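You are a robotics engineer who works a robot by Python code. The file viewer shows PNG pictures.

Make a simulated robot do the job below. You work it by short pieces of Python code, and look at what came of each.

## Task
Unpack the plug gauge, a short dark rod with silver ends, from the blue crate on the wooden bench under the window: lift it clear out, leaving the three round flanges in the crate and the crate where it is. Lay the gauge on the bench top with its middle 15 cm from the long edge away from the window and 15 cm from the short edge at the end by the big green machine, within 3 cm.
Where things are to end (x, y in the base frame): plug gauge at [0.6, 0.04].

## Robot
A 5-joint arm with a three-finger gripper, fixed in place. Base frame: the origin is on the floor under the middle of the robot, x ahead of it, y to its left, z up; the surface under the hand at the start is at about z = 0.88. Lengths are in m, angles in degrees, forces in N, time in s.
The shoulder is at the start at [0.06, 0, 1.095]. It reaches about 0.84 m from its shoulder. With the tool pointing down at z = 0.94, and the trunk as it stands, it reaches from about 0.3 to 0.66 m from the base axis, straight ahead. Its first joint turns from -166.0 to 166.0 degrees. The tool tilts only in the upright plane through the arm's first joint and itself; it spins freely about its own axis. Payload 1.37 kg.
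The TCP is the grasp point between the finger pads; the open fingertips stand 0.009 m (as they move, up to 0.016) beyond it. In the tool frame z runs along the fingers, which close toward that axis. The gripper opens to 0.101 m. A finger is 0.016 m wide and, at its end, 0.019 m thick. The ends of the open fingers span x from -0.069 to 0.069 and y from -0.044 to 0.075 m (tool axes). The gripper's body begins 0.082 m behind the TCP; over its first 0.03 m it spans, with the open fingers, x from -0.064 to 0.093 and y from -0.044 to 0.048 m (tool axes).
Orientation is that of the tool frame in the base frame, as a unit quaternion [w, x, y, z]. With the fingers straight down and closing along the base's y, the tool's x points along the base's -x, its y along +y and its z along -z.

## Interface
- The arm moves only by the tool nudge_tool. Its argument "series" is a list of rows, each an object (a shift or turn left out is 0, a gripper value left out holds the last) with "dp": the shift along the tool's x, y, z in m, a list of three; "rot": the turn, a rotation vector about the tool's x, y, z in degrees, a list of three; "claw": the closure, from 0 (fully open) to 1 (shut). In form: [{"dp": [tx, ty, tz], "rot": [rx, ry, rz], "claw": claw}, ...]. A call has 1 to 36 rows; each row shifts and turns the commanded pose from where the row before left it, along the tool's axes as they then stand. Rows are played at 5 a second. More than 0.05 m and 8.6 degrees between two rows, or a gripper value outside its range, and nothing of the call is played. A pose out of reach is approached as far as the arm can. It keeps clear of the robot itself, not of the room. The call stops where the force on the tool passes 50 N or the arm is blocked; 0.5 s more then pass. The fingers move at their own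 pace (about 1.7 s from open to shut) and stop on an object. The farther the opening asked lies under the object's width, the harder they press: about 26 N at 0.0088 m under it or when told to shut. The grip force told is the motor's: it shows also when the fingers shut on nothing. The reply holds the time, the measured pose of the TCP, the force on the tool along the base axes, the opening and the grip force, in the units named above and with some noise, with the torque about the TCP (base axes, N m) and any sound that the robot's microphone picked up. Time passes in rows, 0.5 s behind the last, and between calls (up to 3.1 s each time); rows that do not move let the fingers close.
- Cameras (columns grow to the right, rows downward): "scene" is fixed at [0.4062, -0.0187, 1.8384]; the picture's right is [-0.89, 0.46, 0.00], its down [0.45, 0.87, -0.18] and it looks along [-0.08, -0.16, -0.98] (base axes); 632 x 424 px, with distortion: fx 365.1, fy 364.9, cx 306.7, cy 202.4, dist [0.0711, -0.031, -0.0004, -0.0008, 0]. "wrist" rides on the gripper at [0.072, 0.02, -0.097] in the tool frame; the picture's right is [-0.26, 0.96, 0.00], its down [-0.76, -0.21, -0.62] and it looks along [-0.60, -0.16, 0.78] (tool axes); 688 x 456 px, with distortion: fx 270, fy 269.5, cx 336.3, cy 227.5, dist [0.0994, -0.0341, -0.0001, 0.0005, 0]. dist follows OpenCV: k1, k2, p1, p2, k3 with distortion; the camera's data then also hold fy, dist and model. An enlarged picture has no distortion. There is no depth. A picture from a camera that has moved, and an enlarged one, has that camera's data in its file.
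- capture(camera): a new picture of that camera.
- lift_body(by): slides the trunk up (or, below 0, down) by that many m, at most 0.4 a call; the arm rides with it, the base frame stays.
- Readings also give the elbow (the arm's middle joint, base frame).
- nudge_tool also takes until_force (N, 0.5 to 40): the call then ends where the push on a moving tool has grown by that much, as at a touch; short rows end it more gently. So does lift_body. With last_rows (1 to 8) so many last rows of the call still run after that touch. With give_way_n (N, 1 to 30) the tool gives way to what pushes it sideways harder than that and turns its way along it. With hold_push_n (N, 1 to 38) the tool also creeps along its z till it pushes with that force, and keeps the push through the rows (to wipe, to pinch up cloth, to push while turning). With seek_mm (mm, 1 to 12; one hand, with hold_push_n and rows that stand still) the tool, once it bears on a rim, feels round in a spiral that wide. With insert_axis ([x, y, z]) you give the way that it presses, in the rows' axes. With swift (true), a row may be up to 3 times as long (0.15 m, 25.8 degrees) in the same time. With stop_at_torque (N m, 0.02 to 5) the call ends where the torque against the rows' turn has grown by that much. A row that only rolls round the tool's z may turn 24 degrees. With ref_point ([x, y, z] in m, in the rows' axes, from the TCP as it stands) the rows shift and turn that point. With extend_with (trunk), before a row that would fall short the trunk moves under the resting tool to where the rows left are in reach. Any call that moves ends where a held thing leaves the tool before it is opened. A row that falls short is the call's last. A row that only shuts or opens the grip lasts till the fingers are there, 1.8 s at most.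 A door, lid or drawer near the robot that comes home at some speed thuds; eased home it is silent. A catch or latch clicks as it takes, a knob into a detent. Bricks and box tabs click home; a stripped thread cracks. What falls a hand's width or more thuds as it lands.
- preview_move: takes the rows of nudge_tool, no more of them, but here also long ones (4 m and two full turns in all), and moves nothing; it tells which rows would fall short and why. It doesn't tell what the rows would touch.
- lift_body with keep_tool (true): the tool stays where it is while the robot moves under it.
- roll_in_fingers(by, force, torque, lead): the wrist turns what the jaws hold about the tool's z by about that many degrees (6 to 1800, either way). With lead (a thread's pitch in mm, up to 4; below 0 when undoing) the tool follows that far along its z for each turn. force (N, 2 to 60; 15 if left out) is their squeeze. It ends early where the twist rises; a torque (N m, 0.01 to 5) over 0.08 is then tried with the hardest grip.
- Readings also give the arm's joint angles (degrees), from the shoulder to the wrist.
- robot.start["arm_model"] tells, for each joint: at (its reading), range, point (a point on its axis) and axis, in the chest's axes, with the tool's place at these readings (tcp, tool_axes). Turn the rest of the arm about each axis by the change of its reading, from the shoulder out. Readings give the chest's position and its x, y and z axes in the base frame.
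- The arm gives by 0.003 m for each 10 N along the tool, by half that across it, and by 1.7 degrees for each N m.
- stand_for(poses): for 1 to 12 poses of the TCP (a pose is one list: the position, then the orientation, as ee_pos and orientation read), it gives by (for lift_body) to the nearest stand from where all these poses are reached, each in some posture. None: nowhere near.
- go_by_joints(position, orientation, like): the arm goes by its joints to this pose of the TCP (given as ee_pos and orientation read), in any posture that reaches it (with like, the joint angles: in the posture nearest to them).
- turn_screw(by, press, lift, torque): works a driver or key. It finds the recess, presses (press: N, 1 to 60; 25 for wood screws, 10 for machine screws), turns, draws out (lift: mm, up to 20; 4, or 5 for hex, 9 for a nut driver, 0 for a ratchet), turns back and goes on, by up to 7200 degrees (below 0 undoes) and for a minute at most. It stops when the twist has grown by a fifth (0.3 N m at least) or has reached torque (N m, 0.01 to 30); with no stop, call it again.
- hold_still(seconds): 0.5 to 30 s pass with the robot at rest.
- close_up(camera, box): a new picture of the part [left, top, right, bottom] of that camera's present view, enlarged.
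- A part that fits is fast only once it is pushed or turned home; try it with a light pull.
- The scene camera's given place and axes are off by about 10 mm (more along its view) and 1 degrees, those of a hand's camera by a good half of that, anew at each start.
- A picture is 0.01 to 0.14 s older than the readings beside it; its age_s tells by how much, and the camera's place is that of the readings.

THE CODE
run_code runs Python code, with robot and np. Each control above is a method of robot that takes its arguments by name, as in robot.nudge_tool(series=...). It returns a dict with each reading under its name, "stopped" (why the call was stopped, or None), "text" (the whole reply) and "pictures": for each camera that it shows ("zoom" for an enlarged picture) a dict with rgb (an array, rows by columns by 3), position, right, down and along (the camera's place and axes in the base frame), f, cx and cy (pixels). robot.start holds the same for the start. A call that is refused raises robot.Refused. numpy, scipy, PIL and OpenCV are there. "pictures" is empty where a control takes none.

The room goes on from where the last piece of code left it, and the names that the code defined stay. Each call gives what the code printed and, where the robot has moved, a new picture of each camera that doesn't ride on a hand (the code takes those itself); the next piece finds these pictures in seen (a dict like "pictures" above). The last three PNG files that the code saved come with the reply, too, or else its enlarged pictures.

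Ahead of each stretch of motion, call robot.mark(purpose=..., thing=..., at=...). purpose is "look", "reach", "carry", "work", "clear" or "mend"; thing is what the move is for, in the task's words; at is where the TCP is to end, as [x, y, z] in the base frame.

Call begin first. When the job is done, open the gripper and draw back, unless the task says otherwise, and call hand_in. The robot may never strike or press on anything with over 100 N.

Request:
begin()

```text
The code runs in /workdir/runs/start0.
clock: 0.0
ee_pos: [0.4407, 0.0564, 1.1385]
orientation: [0.0, 0.001, 1.0, 0.0]
force: [0.1, 0.3, 0.1]
torque: [0.03, -0.03, 0.0]
grip_width: 0.0987
finger_force: 0.1
joint angles: [-8.2, 15.1, 0.0, 90.8, 0.0, 74.1, 8.2]
elbow: [0.1806, 0.0191, 1.4094]
trunk travel left (down, up): [-0.494, 0.096]
chest position: [-0.0012, -0.0002, 1.0937]
chest axes: [[1.0, 0.0, 0.0002], [0.0, 1.0, -0.0008], [-0.0002, 0.0008, 1.0]]
at 0 s; pictures: scene
```

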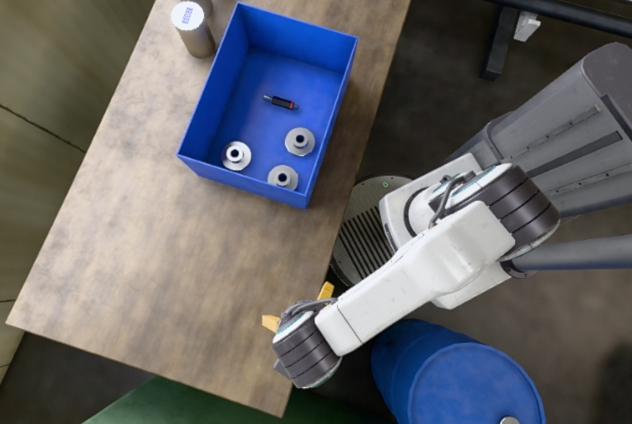

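```python
import json
for k,v in robot.start.items():
    if k!='pictures': print(k, v)
for k,p in robot.start['pictures'].items():
    print(k,{a:b for a,b in p.items() if a!='rgb'})
from PIL import Image
z=robot.close_up(camera='scene',box=[160,0,380,220])
print({a:b for a,b in z['pictures']['zoom'].items() if a!='rgb'}, z['pictures']['zoom']['rgb'].shape)
Image.fromarray(z['pictures']['zoom']['rgb']).save('z1.png')
z2=robot.close_up(camera='scene',box=[240,70,330,135])
Image.fromarray(z2['pictures']['zoom']['rgb']).save('z2.png')
w=robot.capture(camera='wrist')
print({a:b for a,b in w['pictures']['wrist'].items() if a!='rgb'})
Image.fromarray(w['pictures']['wrist']['rgb']).save('w.png')
```

```text
stopped None
text clock: 0.0
ee_pos: [0.4407, 0.0564, 1.1385]
orientation: [0.0, 0.001, 1.0, 0.0]
force: [0.1, 0.3, 0.1]
torque: [0.03, -0.03, 0.0]
grip_width: 0.0987
finger_force: 0.1
joint angles: [-8.2, 15.1, 0.0, 90.8, 0.0, 74.1, 8.2]
elbow: [0.1806, 0.0191, 1.4094]
trunk travel left (down, up): [-0.494, 0.096]
chest position: [-0.0012, -0.0002, 1.0937]
chest axes: [[1.0, 0.0, 0.0002], [0.0, 1.0, -0.0008], [-0.0002, 0.0008, 1.0]]
clock 0.0
ee_pos [0.4407, 0.0564, 1.1385]
orientation [0.0, 0.001, 1.0, 0.0]
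force [0.1, 0.3, 0.1]
torque [0.03, -0.03, 0.0]
grip_width 0.0987
finger_force 0.1
joint angles [-8.2, 15.1, 0.0, 90.8, 0.0, 74.1, 8.2]
elbow [0.1806, 0.0191, 1.4094]
trunk travel left (down, up) [-0.494, 0.096]
chest position [-0.0012, -0.0002, 1.0937]
chest axes [[1.0, 0.0, 0.0002], [0.0, 1.0, -0.0008], [-0.0002, 0.0008, 1.0]]
arm_model {'at': [-8.19, 15.14, 0.0, 90.76, 0.0, 74.09, 8.19], 'range': [[-164.0, 164.0], [-84.0, 118.0], [0.0, 0.0], [2.0, 147.0], [0.0, 0.0], [-115.0, 115.0], [-172.0, 172.0]], 'point': [[0.0602, -0.0008, -0.1563], [0.0602, -0.0009, 0.0001], [0.0864, 0.0028, 0.0979], [0.1811, 0.0162, 0.3169], [0.2708, 0.0291, 0.3275], [0.4411, 0.0537, 0.2785], [0.4411, 0.0538, 0.2085]], 'axis': [[-0.0002, 0.0008, -1.0], [-0.1425, 0.9898, 0.0008], [0.0, 0.0, 0.0], [-0.1425, 0.9898, 0.0008], [0.0, 0.0, 0.0], [-0.1425, 0.9898, 0.0008], [-0.0001, 0.0008, -1.0]], 'slides': [False, False, False, False, False, False, False], 'tcp': [0.4411, 0.0539, 0.0436], 'tool_axes': [[-1.0, 0.0, 0.0001], [0.0, 1.0, 0.0008], [-0.0001, 0.0008, -1.0]]}
scene {'position': array([ 0.4062, -0.0187,  1.8384]), 'right': array([-0.8899,  0.4561,  0.    ]), 'down': array([ 0.4483,  0.8747, -0.1841]), 'along': array([-0.084 , -0.1638, -0.9829]), 'f': 365.1, 'cx': 306.7, 'cy': 202.4, 'fy': 364.9, 'dist': array([ 0.0711, -0.031 , -0.0004, -0.0008,  0.    ]), 'model': 'radial', 'age_s': 0.079}
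wrist {'position': array([0.3676, 0.0765, 1.2353]), 'right': array([2.642e-01, 9.645e-01, 9.000e-04]), 'down': array([ 0.7562, -0.2078,  0.6205]), 'along': array([ 0.5986, -0.1633, -0.7843]), 'f': 270.0, 'cx': 336.3, 'cy': 227.5, 'fy': 269.5, 'dist': array([ 0.0994, -0.0341, -0.0001,  0.0005,  0.    ]), 'model': 'radial', 'age_s': 0.041}
{'position': array([ 0.4062, -0.0187,  1.8384]), 'right': array([-0.8899,  0.4561,  0.    ]), 'down': array([ 0.4483,  0.8747, -0.1841]), 'along': array([-0.084 , -0.1638, -0.9829]), 'f': 711.4, 'cx': 386.0, 'cy': 386.8, 'age_s': 0.079} (421, 632, 3)
{'position': array([0.3676, 0.0765, 1.2353]), 'right': array([2.642e-01, 9.645e-01, 9.000e-04]), 'down': array([ 0.7562, -0.2078,  0.6205]), 'along': array([ 0.5986, -0.1633, -0.7843]), 'f': 270.0, 'cx': 336.3, 'cy': 227.5, 'fy': 269.5, 'dist': array([ 0.0994, -0.0341, -0.0001,  0.0005,  0.    ]), 'model': 'radial', 'age_s': 0.041}
at 0 s; pictures: z1.png, z2.png, w.png
```

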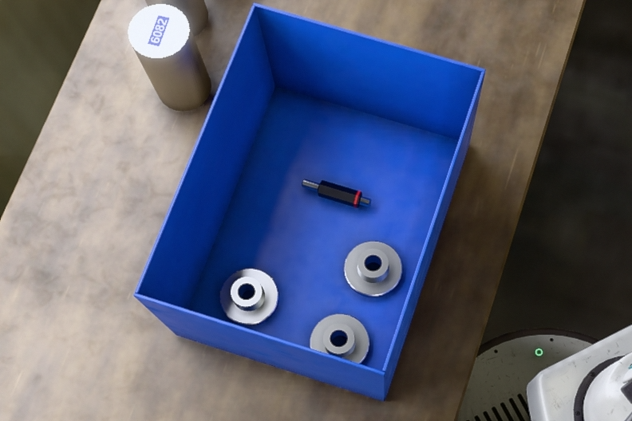

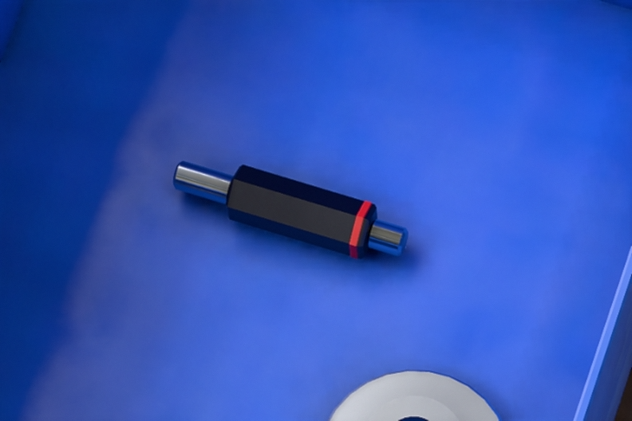

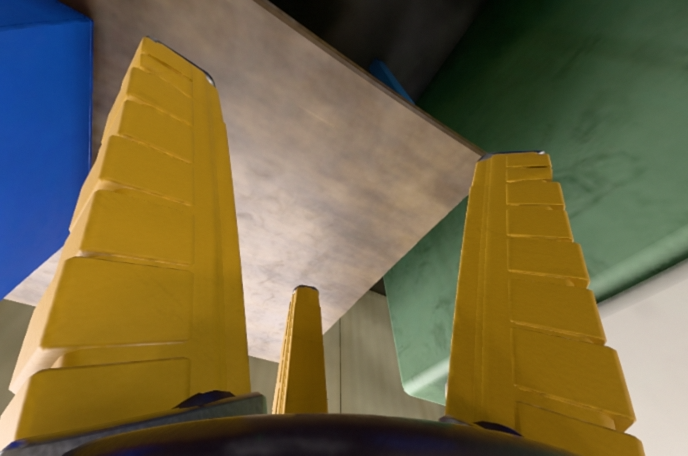

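```python
import cv2
from scipy.spatial.transform import Rotation as Rot
def ray(p,u,v):
    if 'dist' in p:
        K=np.array([[p['f'],0,p['cx']],[0,p.get('fy',p['f']),p['cy']],[0,0,1.]])
        x,y=cv2.undistortPoints(np.array([[[u,v]]],float),K,np.array(p['dist']))[0,0]
    else:
        x,y=(u-p['cx'])/p['f'],(v-p['cy'])/p['f']
    d=np.array(p['right'])*x+np.array(p['down'])*y+np.array(p['along'])
    return np.array(p['position']),d/np.linalg.norm(d)
def onz(p,u,v,z):
    o,d=ray(p,u,v); return o+d*(z-o[2])/d[2]
def proj(p,P):
    q=np.array(P)-np.array(p['position'])
    x,y=q@p['right']/(q@p['along']),q@p['down']/(q@p['along'])
    if 'dist' in p:
        k1,k2,p1,p2,k3=p['dist'];r2=x*x+y*y;s=1+k1*r2+k2*r2*r2+k3*r2**3
        x,y=x*s+2*p1*x*y+p2*(r2+2*x*x),y*s+p1*(r2+2*y*y)+2*p2*x*y
    return np.array([p['cx']+p['f']*x,p['cy']+p.get('fy',p['f'])*y])
def tri(rs):
    A=np.zeros((3,3));b=np.zeros(3)
    for o,d in rs:
        M=np.eye(3)-np.outer(d,d);A+=M;b+=M@o
    P=np.linalg.solve(A,b)
    return P,[np.linalg.norm(np.cross(P-o,d)) for o,d in rs]
np.set_printoptions(precision=4,suppress=True)
S=robot.start['pictures']['scene'];Z1=z['pictures']['zoom'];Z2=z2['pictures']['zoom'];W0=w['pictures']['wrist']
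print('bench',[onz(S,*q,0.88) for q in [(6,323),(282,417),(410,0),(156,0)]])
print('wrist bench',[onz(W0,*q,0.88) for q in [(255,0),(478,157),(3,298),(384,275),(465,200)]])
print('crate base', onz(Z1,386,400,0.88), onz(Z1,180,336,0.88), 'inner',onz(Z1,276,86,0.883),onz(Z1,459,139,0.883))
for h in (1.0,1.03,1.05,1.08):
    print(h,[onz(Z1,*q,h) for q in [(135,295),(387,374),(485,70),(254,4)]])
print('gauge',[onz(Z2,*q,0.895) for q in [(177,175),(234,192),(368,231),(405,242)]])
print('flanges',[onz(Z1,*q,0.89) for q in [(249,296),(373,268),(339,343)]])
Image.fromarray(S['rgb']).resize((1264,848),Image.LANCZOS).save('s.png')
z3=robot.close_up(camera='scene',box=[255,85,306,119])
Image.fromarray(z3['pictures']['zoom']['rgb']).save('z3.png')
```

```text
bench [array([ 1.1107, -0.2458,  0.88  ]), array([0.6115, 0.2545, 0.88  ]), array([-0.2166, -0.5744,  0.88  ]), array([ 0.4402, -0.9074,  0.88  ])]
wrist bench [array([0.3447, 0.0009, 0.88  ]), array([0.5718, 0.2203, 0.88  ]), array([ 0.636 , -0.6671,  0.88  ]), array([0.7766, 0.0605, 0.88  ]), array([0.6391, 0.2057, 0.88  ])]
crate base [ 0.3327 -0.1621  0.88  ] [ 0.5462 -0.3728  0.88  ] inner [ 0.2627 -0.6565  0.883 ] [ 0.0615 -0.4572  0.883 ]
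1.0 [array([ 0.5567, -0.4012,  1.    ]), array([ 0.3263, -0.1718,  1.    ]), array([ 0.027 , -0.4746,  1.    ]), array([ 0.2543, -0.7008,  1.    ])]
1.03 [array([ 0.5513, -0.3875,  1.03  ]), array([ 0.3292, -0.1663,  1.03  ]), array([ 0.0406, -0.4582,  1.03  ]), array([ 0.2598, -0.6764,  1.03  ])]
1.05 [array([ 0.5477, -0.3784,  1.05  ]), array([ 0.3311, -0.1627,  1.05  ]), array([ 0.0496, -0.4474,  1.05  ]), array([ 0.2634, -0.6602,  1.05  ])]
1.08 [array([ 0.5423, -0.3647,  1.08  ]), array([ 0.334 , -0.1572,  1.08  ]), array([ 0.0632, -0.4311,  1.08  ]), array([ 0.2688, -0.6357,  1.08  ])]
gauge [array([ 0.2963, -0.4931,  0.895 ]), array([ 0.2782, -0.4752,  0.895 ]), array([ 0.2358, -0.4336,  0.895 ]), array([ 0.2242, -0.4221,  0.895 ])]
flanges [array([ 0.436 , -0.3778,  0.89  ]), array([ 0.2642, -0.3356,  0.89  ]), array([ 0.3547, -0.2606,  0.89  ])]
at 0 s; pictures: s.png, z3.png
```

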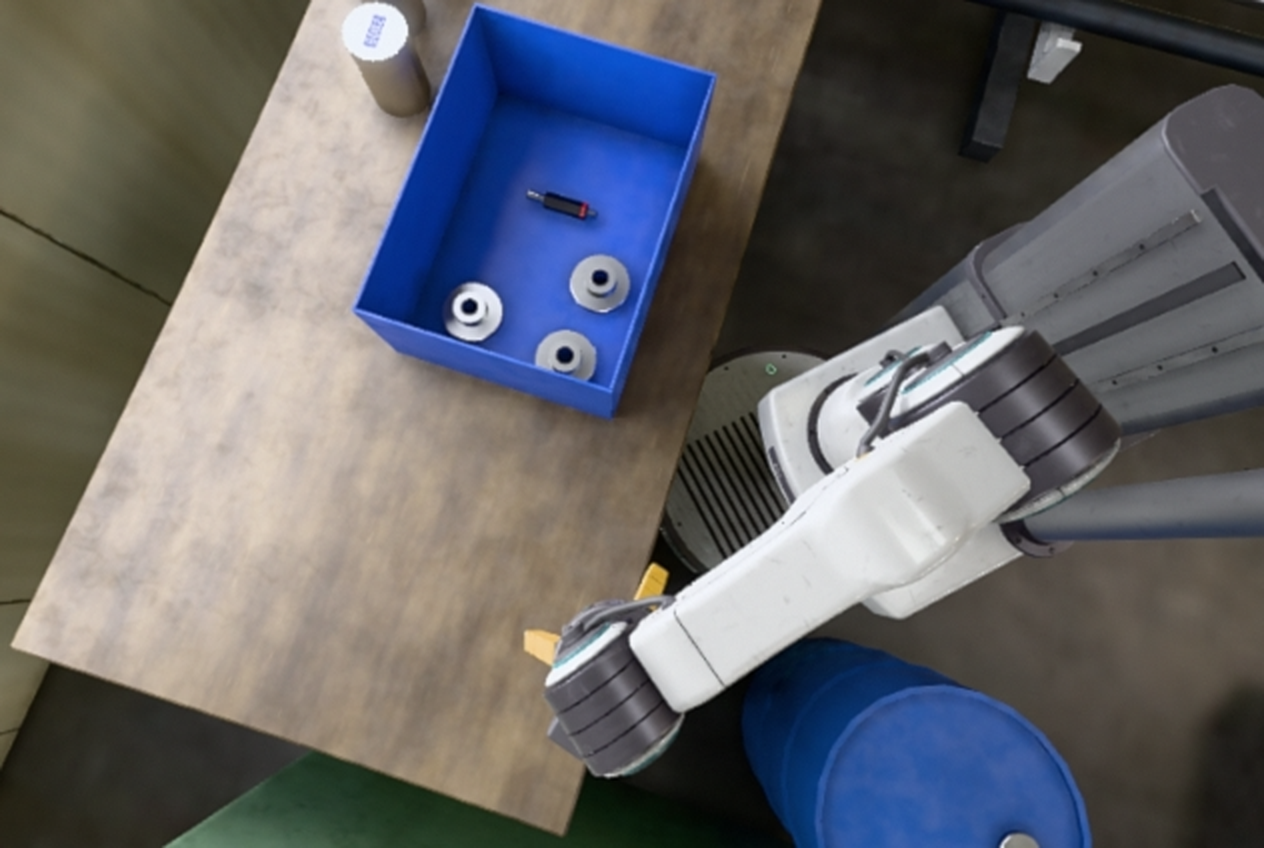

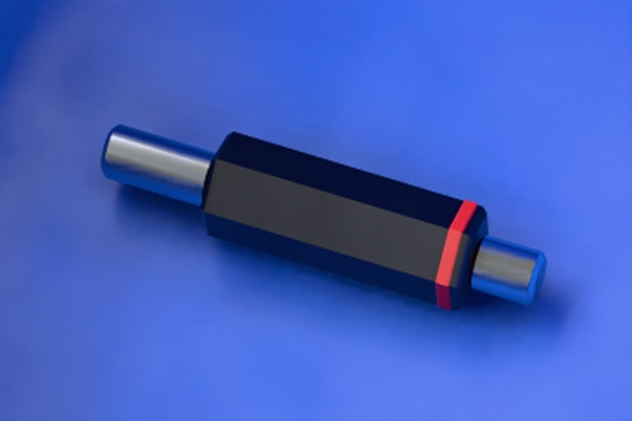

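```python
def Rq(q): return Rot.from_quat([q[1],q[2],q[3],q[0]])
def Rdown(yaw):
    c,s=np.cos(np.radians(yaw)),np.sin(np.radians(yaw))
    x=np.array([c,s,0]);zz=np.array([0,0,-1.]);return Rot.from_matrix(np.c_[x,np.cross(zz,x),zz])
def bez(pts,n=400):
    t=np.linspace(0,1,n)[:,None];P=[np.array(p,float)[None] for p in pts]
    while len(P)>1: P=[(1-t)*a+t*b for a,b in zip(P[:-1],P[1:])]
    return P[0]
def resample(C,n,ramp=0.25):
    L=np.r_[0,np.cumsum(np.linalg.norm(np.diff(C,axis=0),axis=1))]
    t=(np.arange(n)+.5)/n
    v=np.sin(np.pi/2*np.clip(np.minimum(t,1-t)/ramp,0,1))
    s=np.cumsum(v)/v.sum()
    return np.c_[[np.interp(s*L[-1],L,C[:,i]) for i in range(3)]].T,s
def mkrows(p0,R0,P,Rs,claws=None):
    rows=[];p=np.array(p0,float);R=R0
    for i,(q,Q) in enumerate(zip(P,Rs)):
        r={'dp':[float(a) for a in R.inv().apply(q-p)],'rot':[float(a) for a in (R.inv()*Q).as_rotvec(degrees=True)]}
        if claws is not None and claws[i] is not None: r['claw']=float(claws[i])
        rows.append(r);p=q;R=Q
    return rows
def slerp(R0,R1,s):
    v=(R0.inv()*R1).as_rotvec();return [R0*Rot.from_rotvec(v*a) for a in s]
st=robot.start
p0=np.array(st['ee_pos']);R0=Rq(st['orientation'])
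G=np.array([0.248,-0.458,1.01])
C=bez([p0,[*(p0[:2]*.35+G[:2]*.65),1.14],[G[0],G[1],1.14],[G[0],G[1],1.12],G])
P,s=resample(C,20)
ca=np.array([.7071,-.7071]);cb=np.array([-.7071,-.7071]);c0=np.array([0.3311,-0.1627])
for q in P: print(q,round((q[:2]-c0)@ca,3),round((q[:2]-c0)@cb,3))
rows=mkrows(p0,R0,P,slerp(R0,Rdown(135.5),np.clip(s/0.85,0,1)),0.3*np.clip(s/0.8,0,1))
print(max(np.linalg.norm(r['dp']) for r in rows))
print(robot.preview_move(series=rows+[{'dp':[0,0,0.11]}])['text'])
```

```text
[0.4386 0.0508 1.1385] -0.075 -0.227
[0.4324 0.0344 1.1386] -0.068 -0.211
[0.4229 0.0088 1.1387] -0.056 -0.186
[ 0.4108 -0.0233  1.1388] -0.042 -0.155
[ 0.3975 -0.059   1.1389] -0.026 -0.12
[ 0.3839 -0.0951  1.139 ] -0.01 -0.085
[ 0.3704 -0.1312  1.1389] 0.006 -0.05
[ 0.3569 -0.1673  1.1387] 0.022 -0.015
[ 0.3434 -0.2034  1.1383] 0.037 0.02
[ 0.3298 -0.2395  1.1377] 0.053 0.055
[ 0.3163 -0.2756  1.1365] 0.069 0.09
[ 0.3028 -0.3117  1.1347] 0.085 0.125
[ 0.2893 -0.3477  1.1316] 0.101 0.16
[ 0.2759 -0.3834  1.1263] 0.117 0.195
[ 0.2629 -0.4181  1.1158] 0.132 0.229
[ 0.2525 -0.446   1.093 ] 0.145 0.256
[ 0.2487 -0.4562  1.0607] 0.149 0.266
[ 0.2481 -0.4579  1.0335] 0.15 0.267
[ 0.248 -0.458  1.016] 0.15 0.268
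[ 0.248 -0.458  1.01 ] 0.15 0.268
0.03855765680681801
every row is in reach
at 0 s; pictures: scene
```

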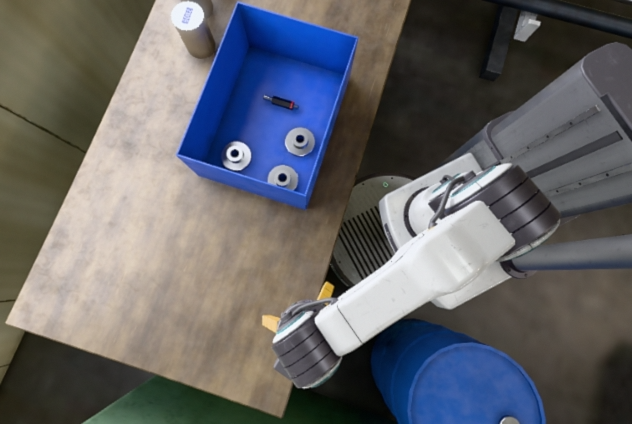

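```python
robot.mark(purpose='reach',thing='plug gauge',at=[0.248,-0.458,0.902])
r1=robot.nudge_tool(series=rows)
print(r1['text'])
W1=robot.capture(camera='wrist')['pictures']['wrist']
print({a:b for a,b in W1.items() if a!='rgb'})
Image.fromarray(W1['rgb']).resize((1376,912),Image.LANCZOS).save('w1.png')
```

```text
clock: 5.0
ee_pos: [0.2478, -0.4596, 1.0099]
orientation: [0.001, 0.376, 0.926, 0.0]
force: [-0.3, 0.1, 0.2]
torque: [0.01, -0.02, 0.0]
grip_width: 0.069
finger_force: 2.3
joint angles: [67.7, 40.2, 0.0, 76.1, 0.0, 63.6, -23.4]
elbow: [0.1534, -0.2253, 1.3296]
joints allow a turn about the tool's z of: [190.0, -140.0]
trunk travel left (down, up): [-0.494, 0.096]
chest position: [-0.0008, -0.0007, 1.095]
chest axes: [[1.0, 0.0, 0.0006], [0.0, 1.0, 0.0006], [-0.0006, -0.0006, 1.0]]
{'position': array([ 0.2092, -0.3939,  1.1067]), 'right': array([0.8627, 0.5058, 0.0011]), 'down': array([ 0.3955, -0.676 ,  0.6217]), 'along': array([ 0.3153, -0.5359, -0.7832]), 'f': 270.0, 'cx': 336.3, 'cy': 227.5, 'fy': 269.5, 'dist': array([ 0.0994, -0.0341, -0.0001,  0.0005,  0.    ]), 'model': 'radial', 'age_s': 0.042}
at 5 s; pictures: scene, w1.png
```

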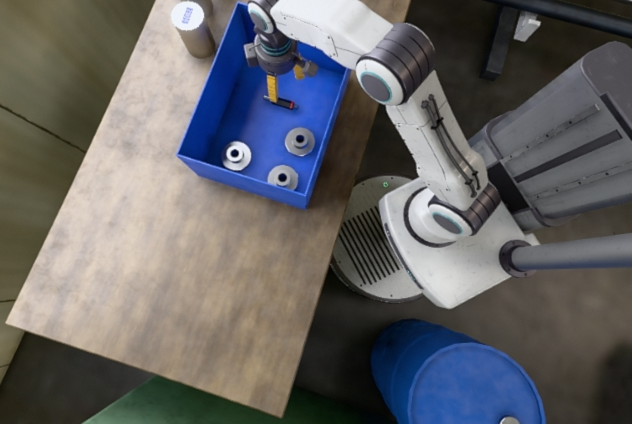

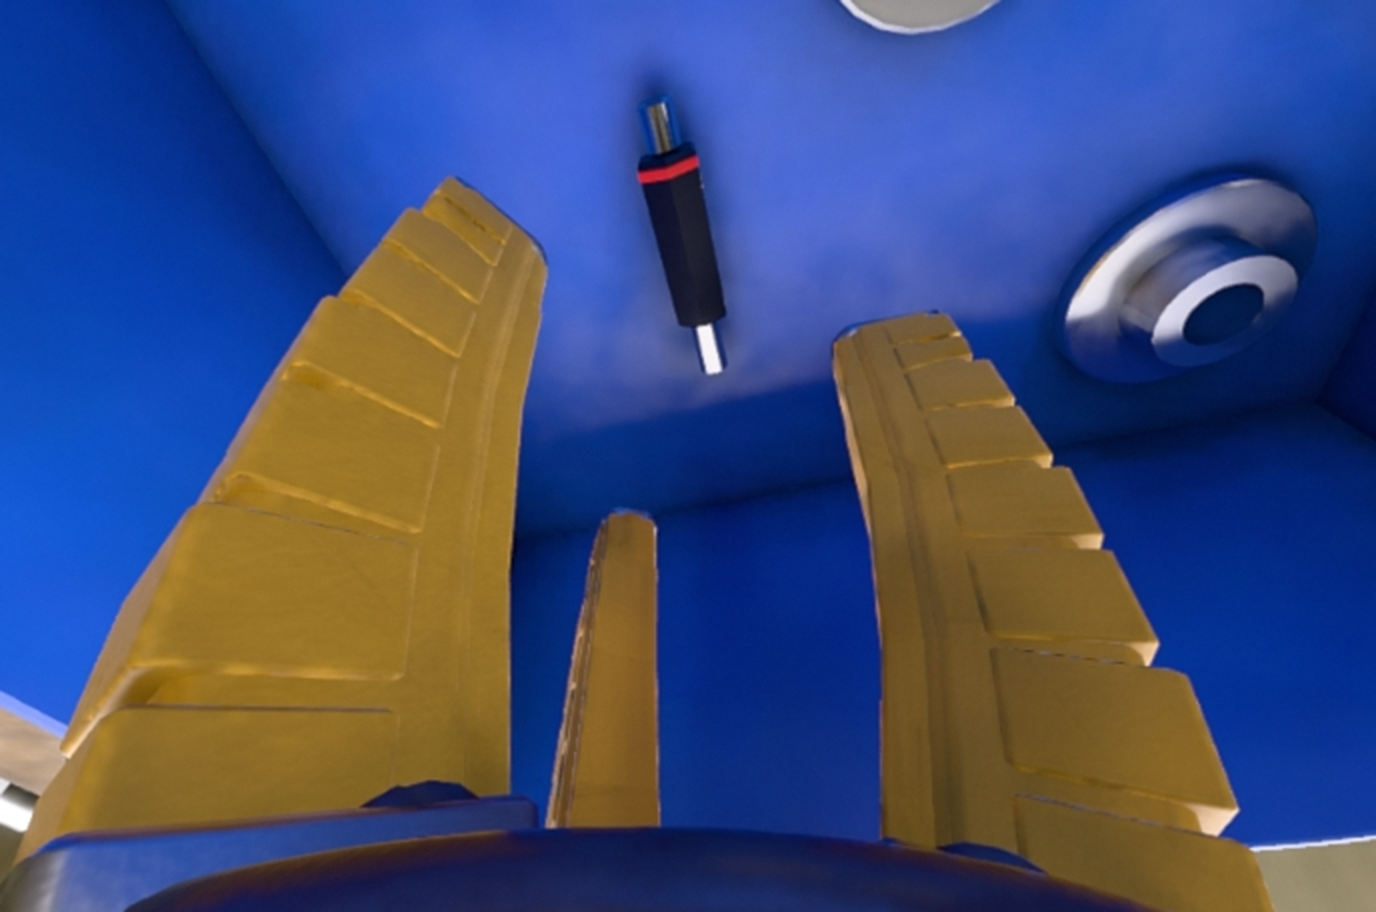

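```python
ZW1=robot.close_up(camera='wrist',box=[230,40,460,195])['pictures']['zoom']
print({a:b for a,b in ZW1.items() if a!='rgb'},ZW1['rgb'].shape)
Image.fromarray(ZW1['rgb']).resize((ZW1['rgb'].shape[1]*2,ZW1['rgb'].shape[0]*2),Image.LANCZOS).save('zw1.png')
for zz in (0.89,0.895,0.90):
    pts=[onz(W1,u/2-.25,v/2-.25,zz) for u,v in [(656,100),(667,152),(702,320),(713,373),(638,176),(699,159)]]
    print(zz,pts,np.linalg.norm(pts[0]-pts[3]),np.linalg.norm(pts[1]-pts[2]),np.linalg.norm(pts[4]-pts[5]))
ZS1=robot.close_up(camera='scene',box=[215,25,345,125])['pictures']['zoom']
Image.fromarray(ZS1['rgb']).resize((ZS1['rgb'].shape[1]*2,ZS1['rgb'].shape[0]*2),Image.LANCZOS).save('zs1.png')
print(2*proj(ZS1,r1['ee_pos']),2*proj(ZS1,np.array(r1['ee_pos'])+[0,0,0.15]))
```

```text
{'position': array([ 0.2092, -0.3939,  1.1067]), 'right': array([0.8627, 0.5058, 0.0011]), 'down': array([ 0.3955, -0.676 ,  0.6217]), 'along': array([ 0.3153, -0.5359, -0.7832]), 'f': 819.0, 'cx': 318.9, 'cy': 548.9, 'age_s': 0.042} (452, 688, 3)
0.89 [array([ 0.2159, -0.4161,  0.89  ]), array([ 0.2263, -0.4268,  0.89  ]), array([ 0.2698, -0.4725,  0.89  ]), array([ 0.2878, -0.4915,  0.89  ]), array([ 0.2211, -0.4384,  0.89  ]), array([ 0.2371, -0.423 ,  0.89  ])] 0.10418727387810753 0.06299786838552265 0.022221890585522937
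0.895 [array([ 0.2158, -0.4156,  0.895 ]), array([ 0.2259, -0.4261,  0.895 ]), array([ 0.2684, -0.4706,  0.895 ]), array([ 0.286 , -0.4893,  0.895 ]), array([ 0.2208, -0.4374,  0.895 ]), array([ 0.2364, -0.4223,  0.895 ])] 0.10178332201197675 0.06154429504944689 0.02170915660800739
0.9 [array([ 0.2156, -0.4151,  0.9   ]), array([ 0.2255, -0.4253,  0.9   ]), array([ 0.267 , -0.4688,  0.9   ]), array([ 0.2842, -0.487 ,  0.9   ]), array([ 0.2205, -0.4364,  0.9   ]), array([ 0.2358, -0.4217,  0.9   ])] 0.09937937014584601 0.060090721713371105 0.02119642263049188
[648.9643 441.7107] [607.8085 118.2056]
at 5 s; pictures: zw1.png, zs1.png
```

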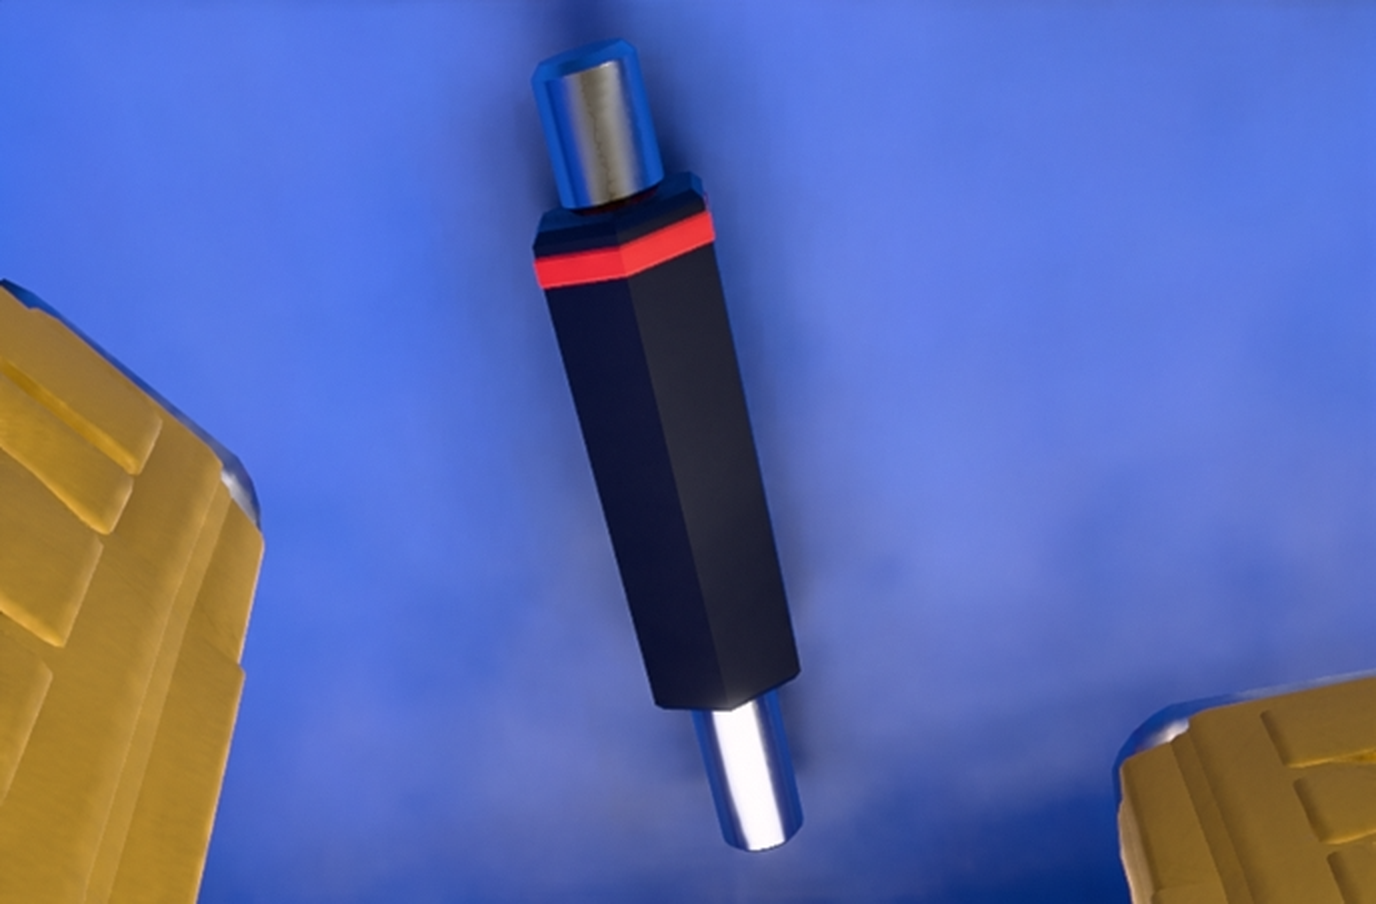

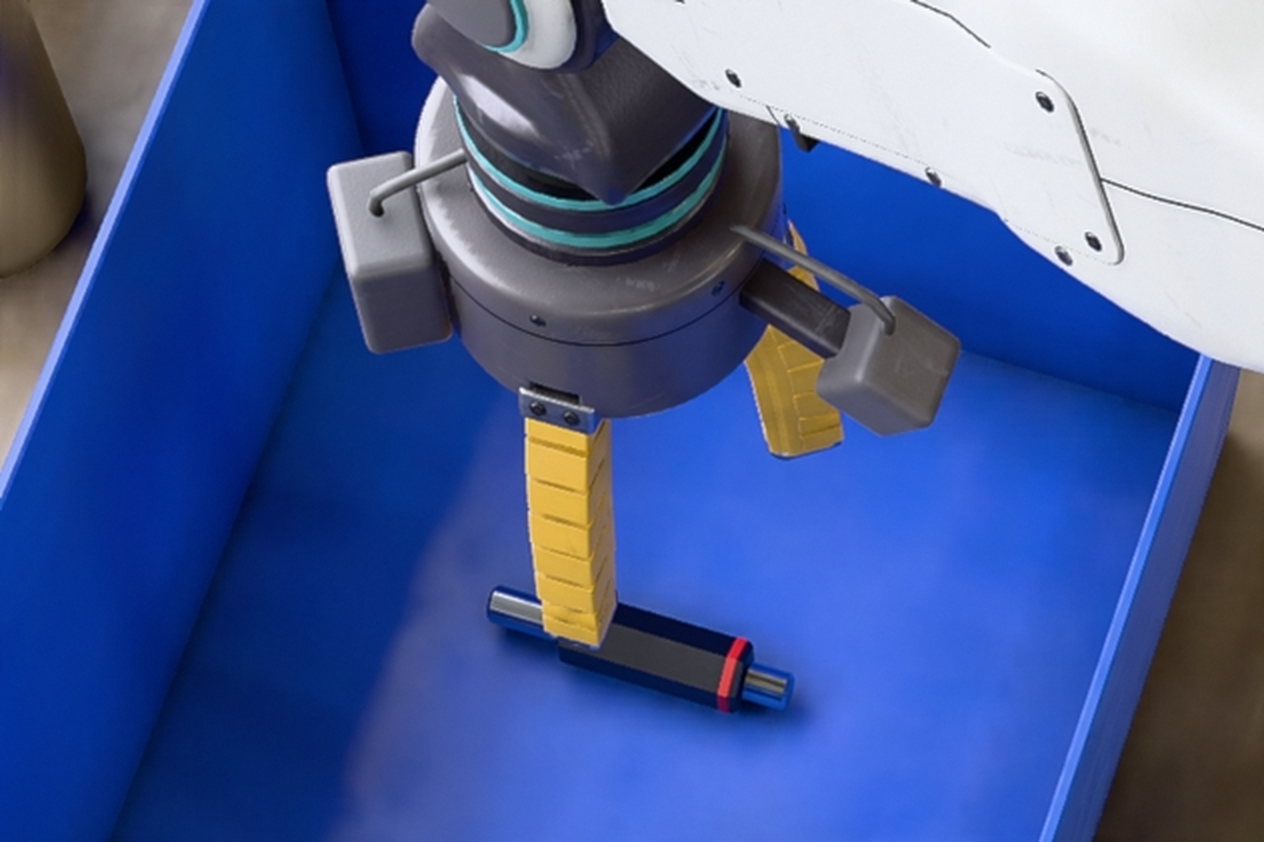

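```python
def cur(r): return np.array(r['ee_pos']),Rq(r['orientation'])
p,R=cur(r1)
G=np.array([0.2428,-0.4535,0.938])
P,s=resample(bez([p,[G[0],G[1],0.975],G]),6,0.4)
robot.mark(purpose='reach',thing='plug gauge',at=[0.2428,-0.4535,0.903])
r2=robot.nudge_tool(series=mkrows(p,R,P,slerp(R,Rdown(134),s),0.3+0.1*s))
print(r2['text'])
W2=robot.capture(camera='wrist')['pictures']['wrist']
Image.fromarray(W2['rgb']).resize((1376,912),Image.LANCZOS).save('w2.png')
ZW2=robot.close_up(camera='wrist',box=[190,70,490,270])['pictures']['zoom']
print({a:b for a,b in ZW2.items() if a!='rgb'},ZW2['rgb'].shape)
Image.fromarray(ZW2['rgb']).resize((ZW2['rgb'].shape[1]*2,ZW2['rgb'].shape[0]*2),Image.LANCZOS).save('zw2.png')
```

```text
clock: 6.6
ee_pos: [0.2422, -0.4536, 0.9375]
orientation: [0.0, 0.394, 0.919, 0.001]
force: [1.4, 0.0, 0.5]
torque: [-0.01, 0.02, -0.01]
grip_width: 0.0601
finger_force: 2.6
joint angles: [67.9, 44.6, 0.0, 84.1, 0.0, 51.4, -21.5]
elbow: [0.1585, -0.2446, 1.3109]
joints allow a turn about the tool's z of: [190.0, -150.0]
trunk travel left (down, up): [-0.494, 0.096]
chest position: [-0.0008, -0.0008, 1.095]
chest axes: [[1.0, 0.0, 0.0006], [0.0, 1.0, 0.0006], [-0.0006, -0.0006, 1.0]]
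{'position': array([ 0.2069, -0.3873,  1.0357]), 'right': array([0.8809, 0.4732, 0.0004]), 'down': array([ 0.3717, -0.6923,  0.6186]), 'along': array([ 0.2929, -0.5448, -0.7857]), 'f': 623.3, 'cx': 336.3, 'cy': 354.1, 'age_s': 0.024} (452, 688, 3)
at 7 s; pictures: scene, w2.png, zw2.png
```

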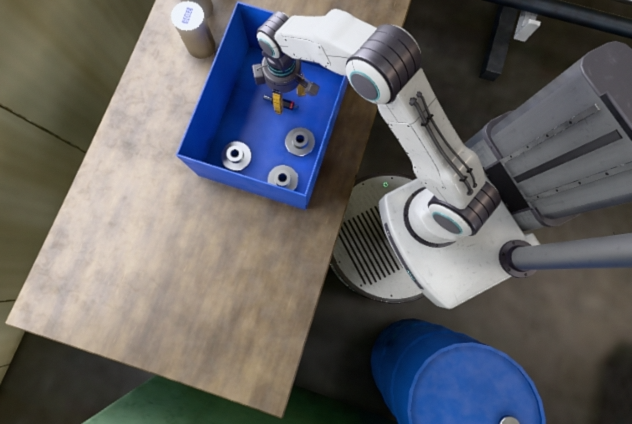

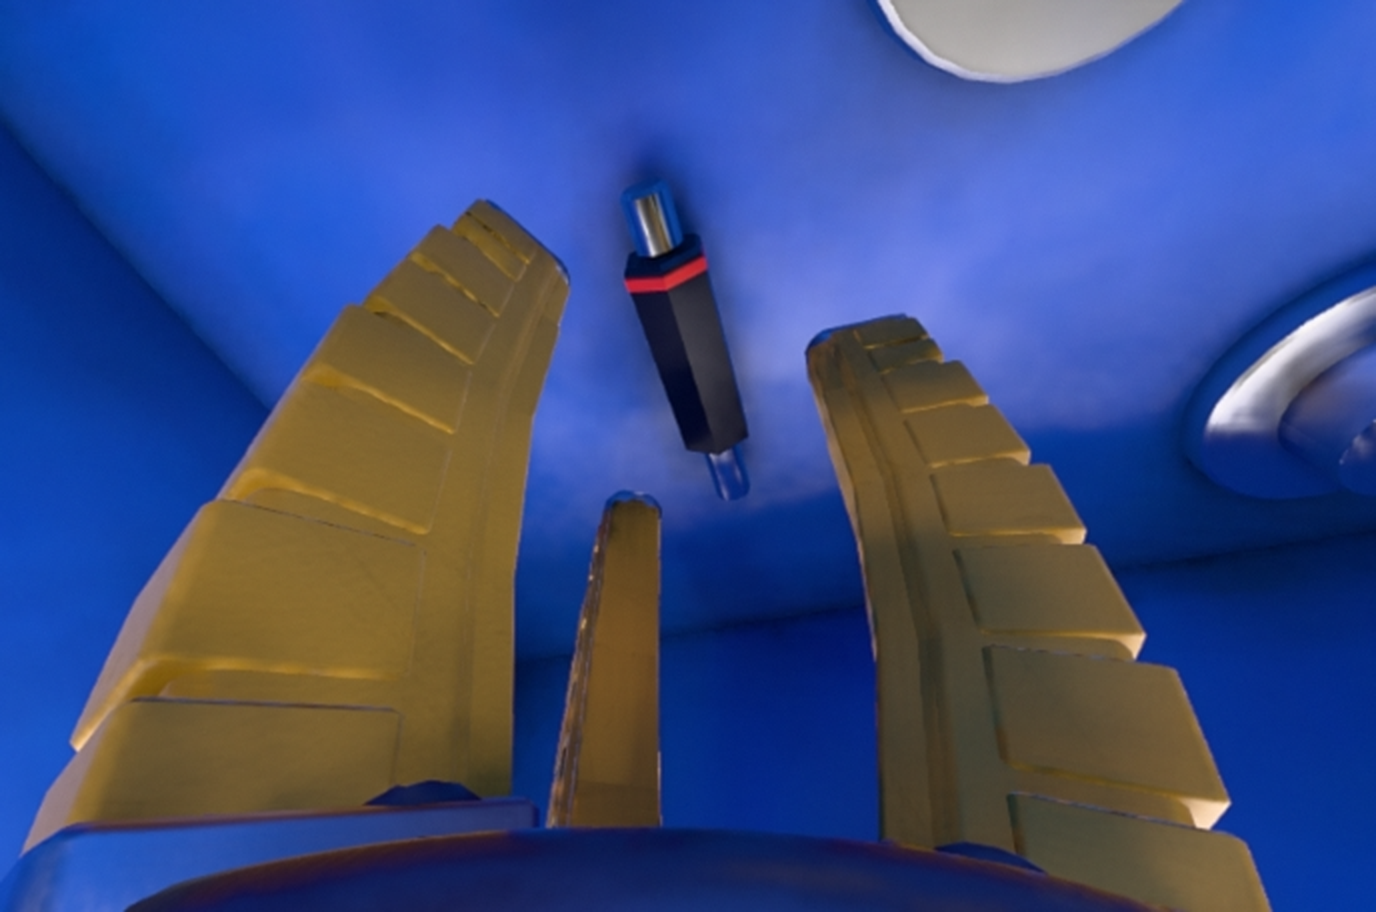

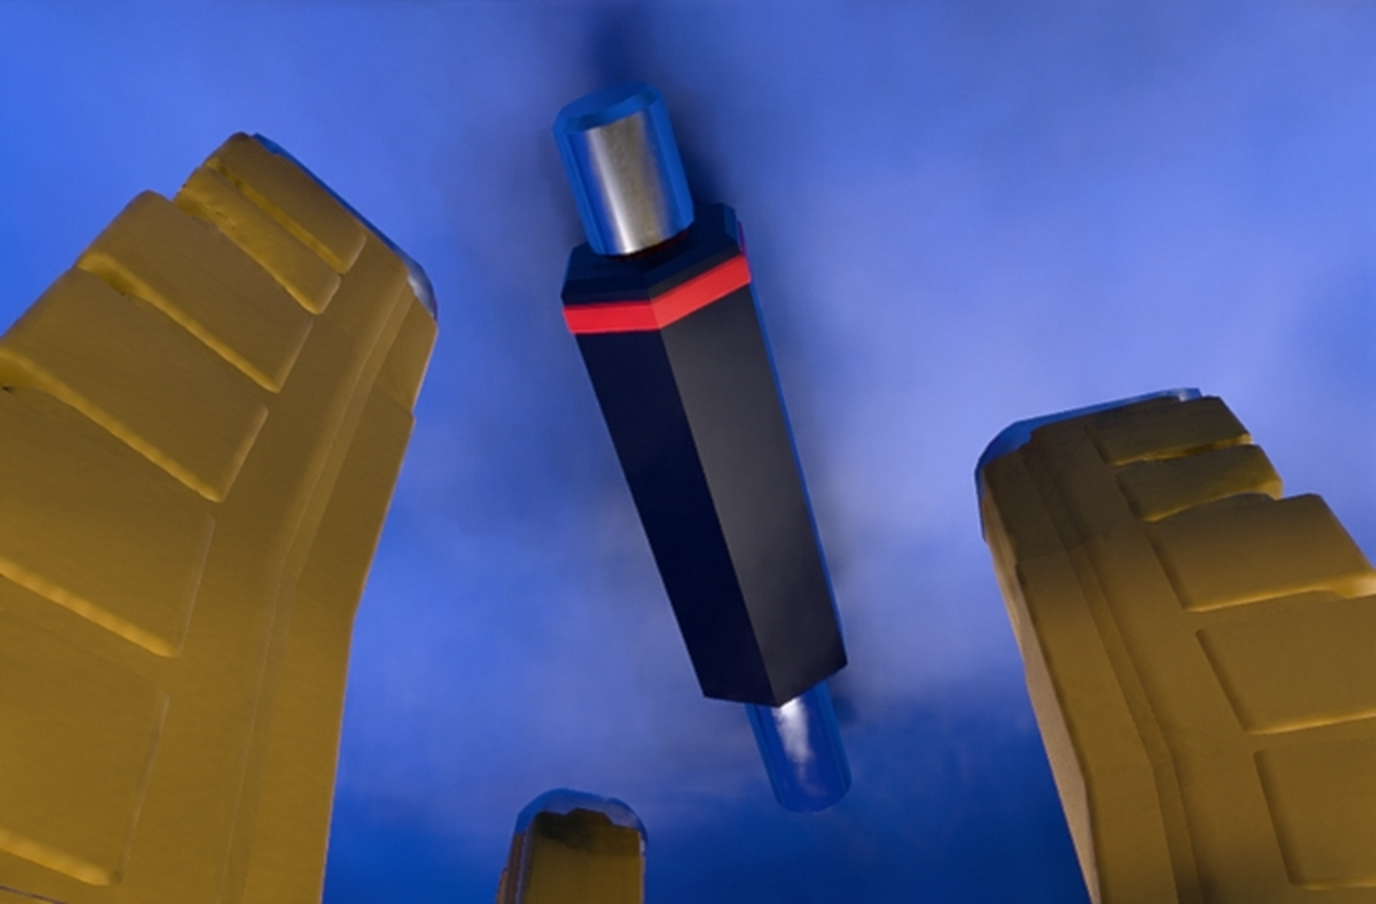

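```python
A=[(542,288),(629,277),(715,240),(657,707),(728,712),(801,671),(622,246)]
B=[(572,334),(660,330),(751,281),(704,696),(776,707),(847,662),(651,301)]
h=lambda q:(q[0]/2-.25,q[1]/2-.25)
for a,b in zip(A,B): print(tri([ray(ZW1,*h(a)),ray(ZW2,*h(b))]))
dz=[-.006,0,-.006,-.006,0,-.006,0]
for zt in (0.90,0.904,0.908,0.912,0.916):
    PA=np.array([onz(ZW1,*h(a),zt+d) for a,d in zip(A,dz)]);PB=np.array([onz(ZW2,*h(b),zt+d) for b,d in zip(B,dz)])
    f=lambda Q:(round(np.linalg.norm(Q[:3].mean(0)-Q[3:6].mean(0)),4),round(np.linalg.norm(Q[0]-Q[2]),4),round(np.linalg.norm(Q[3]-Q[5]),4),Q[:6].mean(0),round(np.degrees(np.arctan2(*(Q[:3].mean(0)-Q[3:6].mean(0))[1::-1])),1))
    print(zt,f(PA),f(PB))
p,R=cur(r2)
for q in [(432,300),(978,480),(582,790)]:
    print(R.inv().apply(onz(ZW2,*h(q),p[2]-0.014)-p))
```

```text
(array([ 0.2213, -0.4356,  0.9104]), [np.float64(0.00028809203315190293), np.float64(0.0002880920331519531)])
(array([ 0.2283, -0.4289,  0.9159]), [np.float64(0.0004484404678529392), np.float64(0.0004484404678527825)])
(array([ 0.2353, -0.4223,  0.909 ]), [np.float64(0.0004612360626817534), np.float64(0.0004612360626818115)])
(array([ 0.2587, -0.474 ,  0.9048]), [np.float64(0.000500813597215983), np.float64(0.000500813597216012)])
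(array([ 0.266 , -0.4682,  0.9093]), [np.float64(0.00046188173629140255), np.float64(0.000461881736291462)])
(array([ 0.2724, -0.4603,  0.9047]), [np.float64(0.0005356228420141716), np.float64(0.0005356228420141492)])
(array([ 0.2261, -0.4266,  0.9163]), [np.float64(0.0004555272270625889), np.float64(0.0004555272270625051)])
0.9 (np.float64(0.0553), np.float64(0.0211), np.float64(0.0204), array([ 0.2496, -0.4513,  0.896 ]), np.float64(134.6)) (np.float64(0.0559), np.float64(0.0216), np.float64(0.0209), array([ 0.2503, -0.4543,  0.896 ]), np.float64(134.7))
0.904 (np.float64(0.0543), np.float64(0.0207), np.float64(0.0201), array([ 0.2489, -0.4502,  0.9   ]), np.float64(134.6)) (np.float64(0.0543), np.float64(0.021), np.float64(0.0203), array([ 0.249 , -0.4524,  0.9   ]), np.float64(134.7))
0.908 (np.float64(0.0532), np.float64(0.0203), np.float64(0.0197), array([ 0.2481, -0.4491,  0.904 ]), np.float64(134.6)) (np.float64(0.0527), np.float64(0.0204), np.float64(0.0197), array([ 0.2478, -0.4505,  0.904 ]), np.float64(134.7))
0.912 (np.float64(0.0522), np.float64(0.0199), np.float64(0.0193), array([ 0.2473, -0.448 ,  0.908 ]), np.float64(134.6)) (np.float64(0.0511), np.float64(0.0198), np.float64(0.0191), array([ 0.2465, -0.4485,  0.908 ]), np.float64(134.7))
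0.916 (np.float64(0.0511), np.float64(0.0195), np.float64(0.0189), array([ 0.2466, -0.4469,  0.912 ]), np.float64(134.6)) (np.float64(0.0495), np.float64(0.0192), np.float64(0.0185), array([ 0.2453, -0.4466,  0.912 ]), np.float64(134.7))
[ 0.0386 -0.0119  0.014 ]
[0.0072 0.0339 0.0141]
[-0.022  -0.0171  0.014 ]
at 7 s; pictures: none, as the robot has not moved
```

```python
p,R=cur(r2)
G=np.array([0.2455,-0.4568,0.9025])
P,s=resample(bez([p,[G[0],G[1],0.922],G]),5,0.3)
robot.mark(purpose='reach',thing='plug gauge',at=G.tolist())
r3=robot.nudge_tool(series=mkrows(p,R,P,slerp(R,Rdown(134.5),s)),until_force=4)
print(r3['text'],r3['stopped'])
if r3['stopped'] is None:
    r4=robot.nudge_tool(series=[{'claw':1.0}])
    print(r4['text'])
W3=robot.capture(camera='wrist')['pictures']['wrist']
Image.fromarray(W3['rgb']).resize((1376,912),Image.LANCZOS).save('w3.png')
```

```text
clock: 8.4
ee_pos: [0.2477, -0.4576, 0.903]
orientation: [-0.001, 0.386, 0.922, 0.001]
force: [0.1, -0.7, -0.3]
torque: [0.01, 0.02, 0.02]
grip_width: 0.0601
finger_force: 2.4
joint angles: [67.7, 48.9, 0.0, 83.7, 0.0, 47.6, -22.3]
elbow: [0.1672, -0.2587, 1.2876]
joints allow a turn about the tool's z of: [190.0, -150.0]
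trunk travel left (down, up): [-0.494, 0.096]
chest position: [-0.0008, -0.0009, 1.095]
chest axes: [[1.0, 0.0, 0.0006], [0.0, 1.0, 0.0007], [-0.0006, -0.0007, 1.0]] None
clock: 9.6
ee_pos: [0.2477, -0.459, 0.9057]
orientation: [-0.001, 0.386, 0.922, 0.001]
force: [-0.2, 0.1, 3.1]
mean force: [0.03, 0.04, 1.18]
torque: [-0.01, -0.03, 0.02]
grip_width: 0.0224
finger_force: 27.7
joint angles: [67.7, 48.8, 0.0, 83.4, 0.0, 48.0, -22.3]
elbow: [0.1681, -0.2567, 1.2898]
joints allow a turn about the tool's z of: [190.0, -150.0]
trunk travel left (down, up): [-0.494, 0.096]
chest position: [-0.0009, -0.0005, 1.0951]
chest axes: [[1.0, 0.0, 0.0007], [0.0, 1.0, 0.0004], [-0.0007, -0.0004, 1.0]]
at 10 s; pictures: scene, w3.png
```

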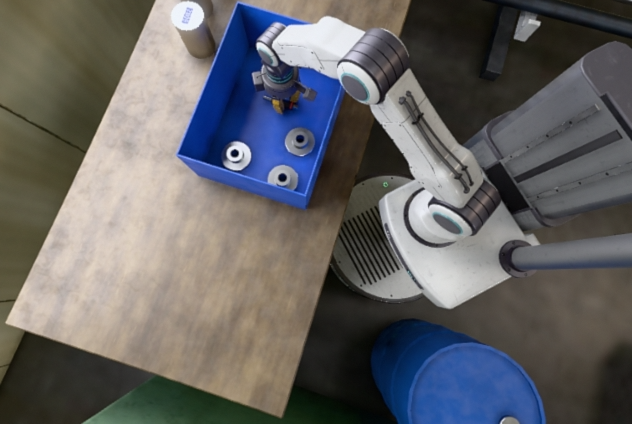

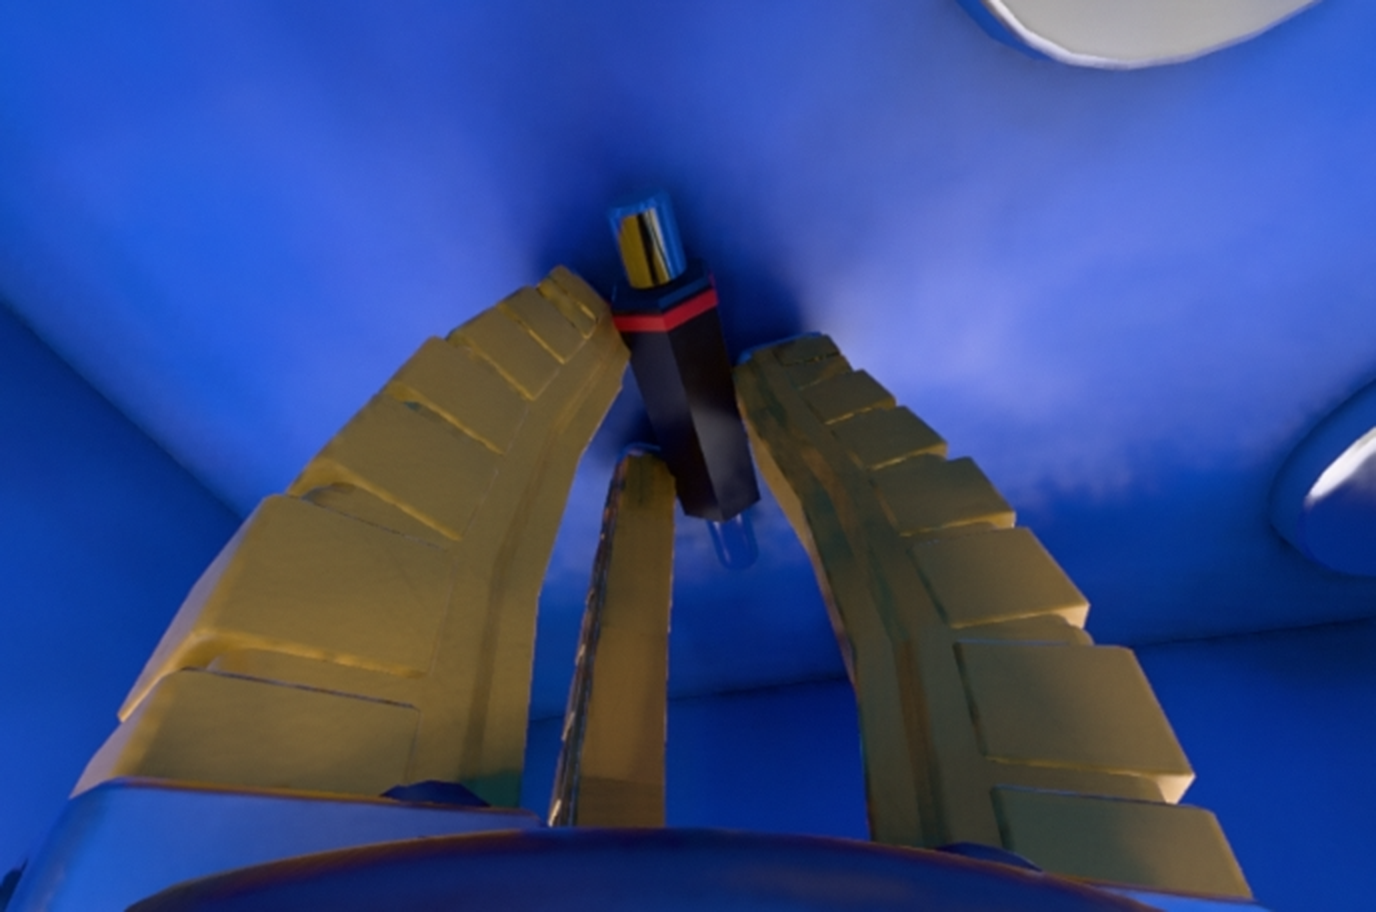

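```python
p,R=cur(r4)
Rf=Rdown(134.5)
T=np.array([0.6,0.04,0.918])-Rf.apply([-0.005,0.004,0])
C=bez([p,[p[0],p[1],1.10],[p[0],p[1],1.21],[T[0],T[1],1.20],[T[0],T[1],1.04],T])
P,s=resample(C,28,0.25)
for q in P: print(q,round((q[:2]-c0)@ca,3),round((q[:2]-c0)@cb,3))
rows=mkrows(p,R,P,slerp(R,Rf,s))
print(T,max(np.linalg.norm(r['dp']) for r in rows))
print(robot.preview_move(series=rows+[{'dp':[0,0,0.028]}])['text'])
```

```text
[ 0.2477 -0.459   0.91  ] 0.151 0.268
[ 0.2477 -0.459   0.9227] 0.151 0.268
[ 0.2479 -0.4587  0.9432] 0.15 0.268
[ 0.2488 -0.4574  0.9703] 0.15 0.267
[ 0.2517 -0.4533  1.0025] 0.149 0.262
[ 0.2583 -0.4436  1.0368] 0.147 0.25
[ 0.2702 -0.4265  1.0688] 0.143 0.23
[ 0.2864 -0.403   1.0944] 0.138 0.202
[ 0.3054 -0.3756  1.1135] 0.132 0.169
[ 0.3259 -0.346   1.1271] 0.126 0.133
[ 0.3472 -0.3153  1.1363] 0.119 0.097
[ 0.3688 -0.284   1.1421] 0.112 0.059
[ 0.3906 -0.2525  1.1449] 0.106 0.021
[ 0.4125 -0.2209  1.1451] 0.099 -0.016
[ 0.4344 -0.1893  1.1428] 0.092 -0.054
[ 0.4561 -0.1579  1.138 ] 0.085 -0.092
[ 0.4776 -0.1268  1.1308] 0.078 -0.129
[ 0.4988 -0.0963  1.1208] 0.072 -0.166
[ 0.5194 -0.0665  1.1077] 0.065 -0.201
[ 0.5391 -0.0381  1.091 ] 0.059 -0.235
[ 0.5573 -0.0117  1.0697] 0.053 -0.267
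[0.573  0.0109 1.0432] 0.048 -0.294
[0.5843 0.0272 1.0129] 0.045 -0.313
[0.5905 0.0362 0.9823] 0.043 -0.324
[0.593  0.0398 0.9555] 0.042 -0.328
[0.5936 0.0407 0.935 ] 0.042 -0.329
[0.5936 0.0408 0.9223] 0.042 -0.33
[0.5936 0.0408 0.918 ] 0.042 -0.33
[0.5936 0.0408 0.918 ] 0.03847555872095707
every row is in reach
at 10 s; pictures: scene
```

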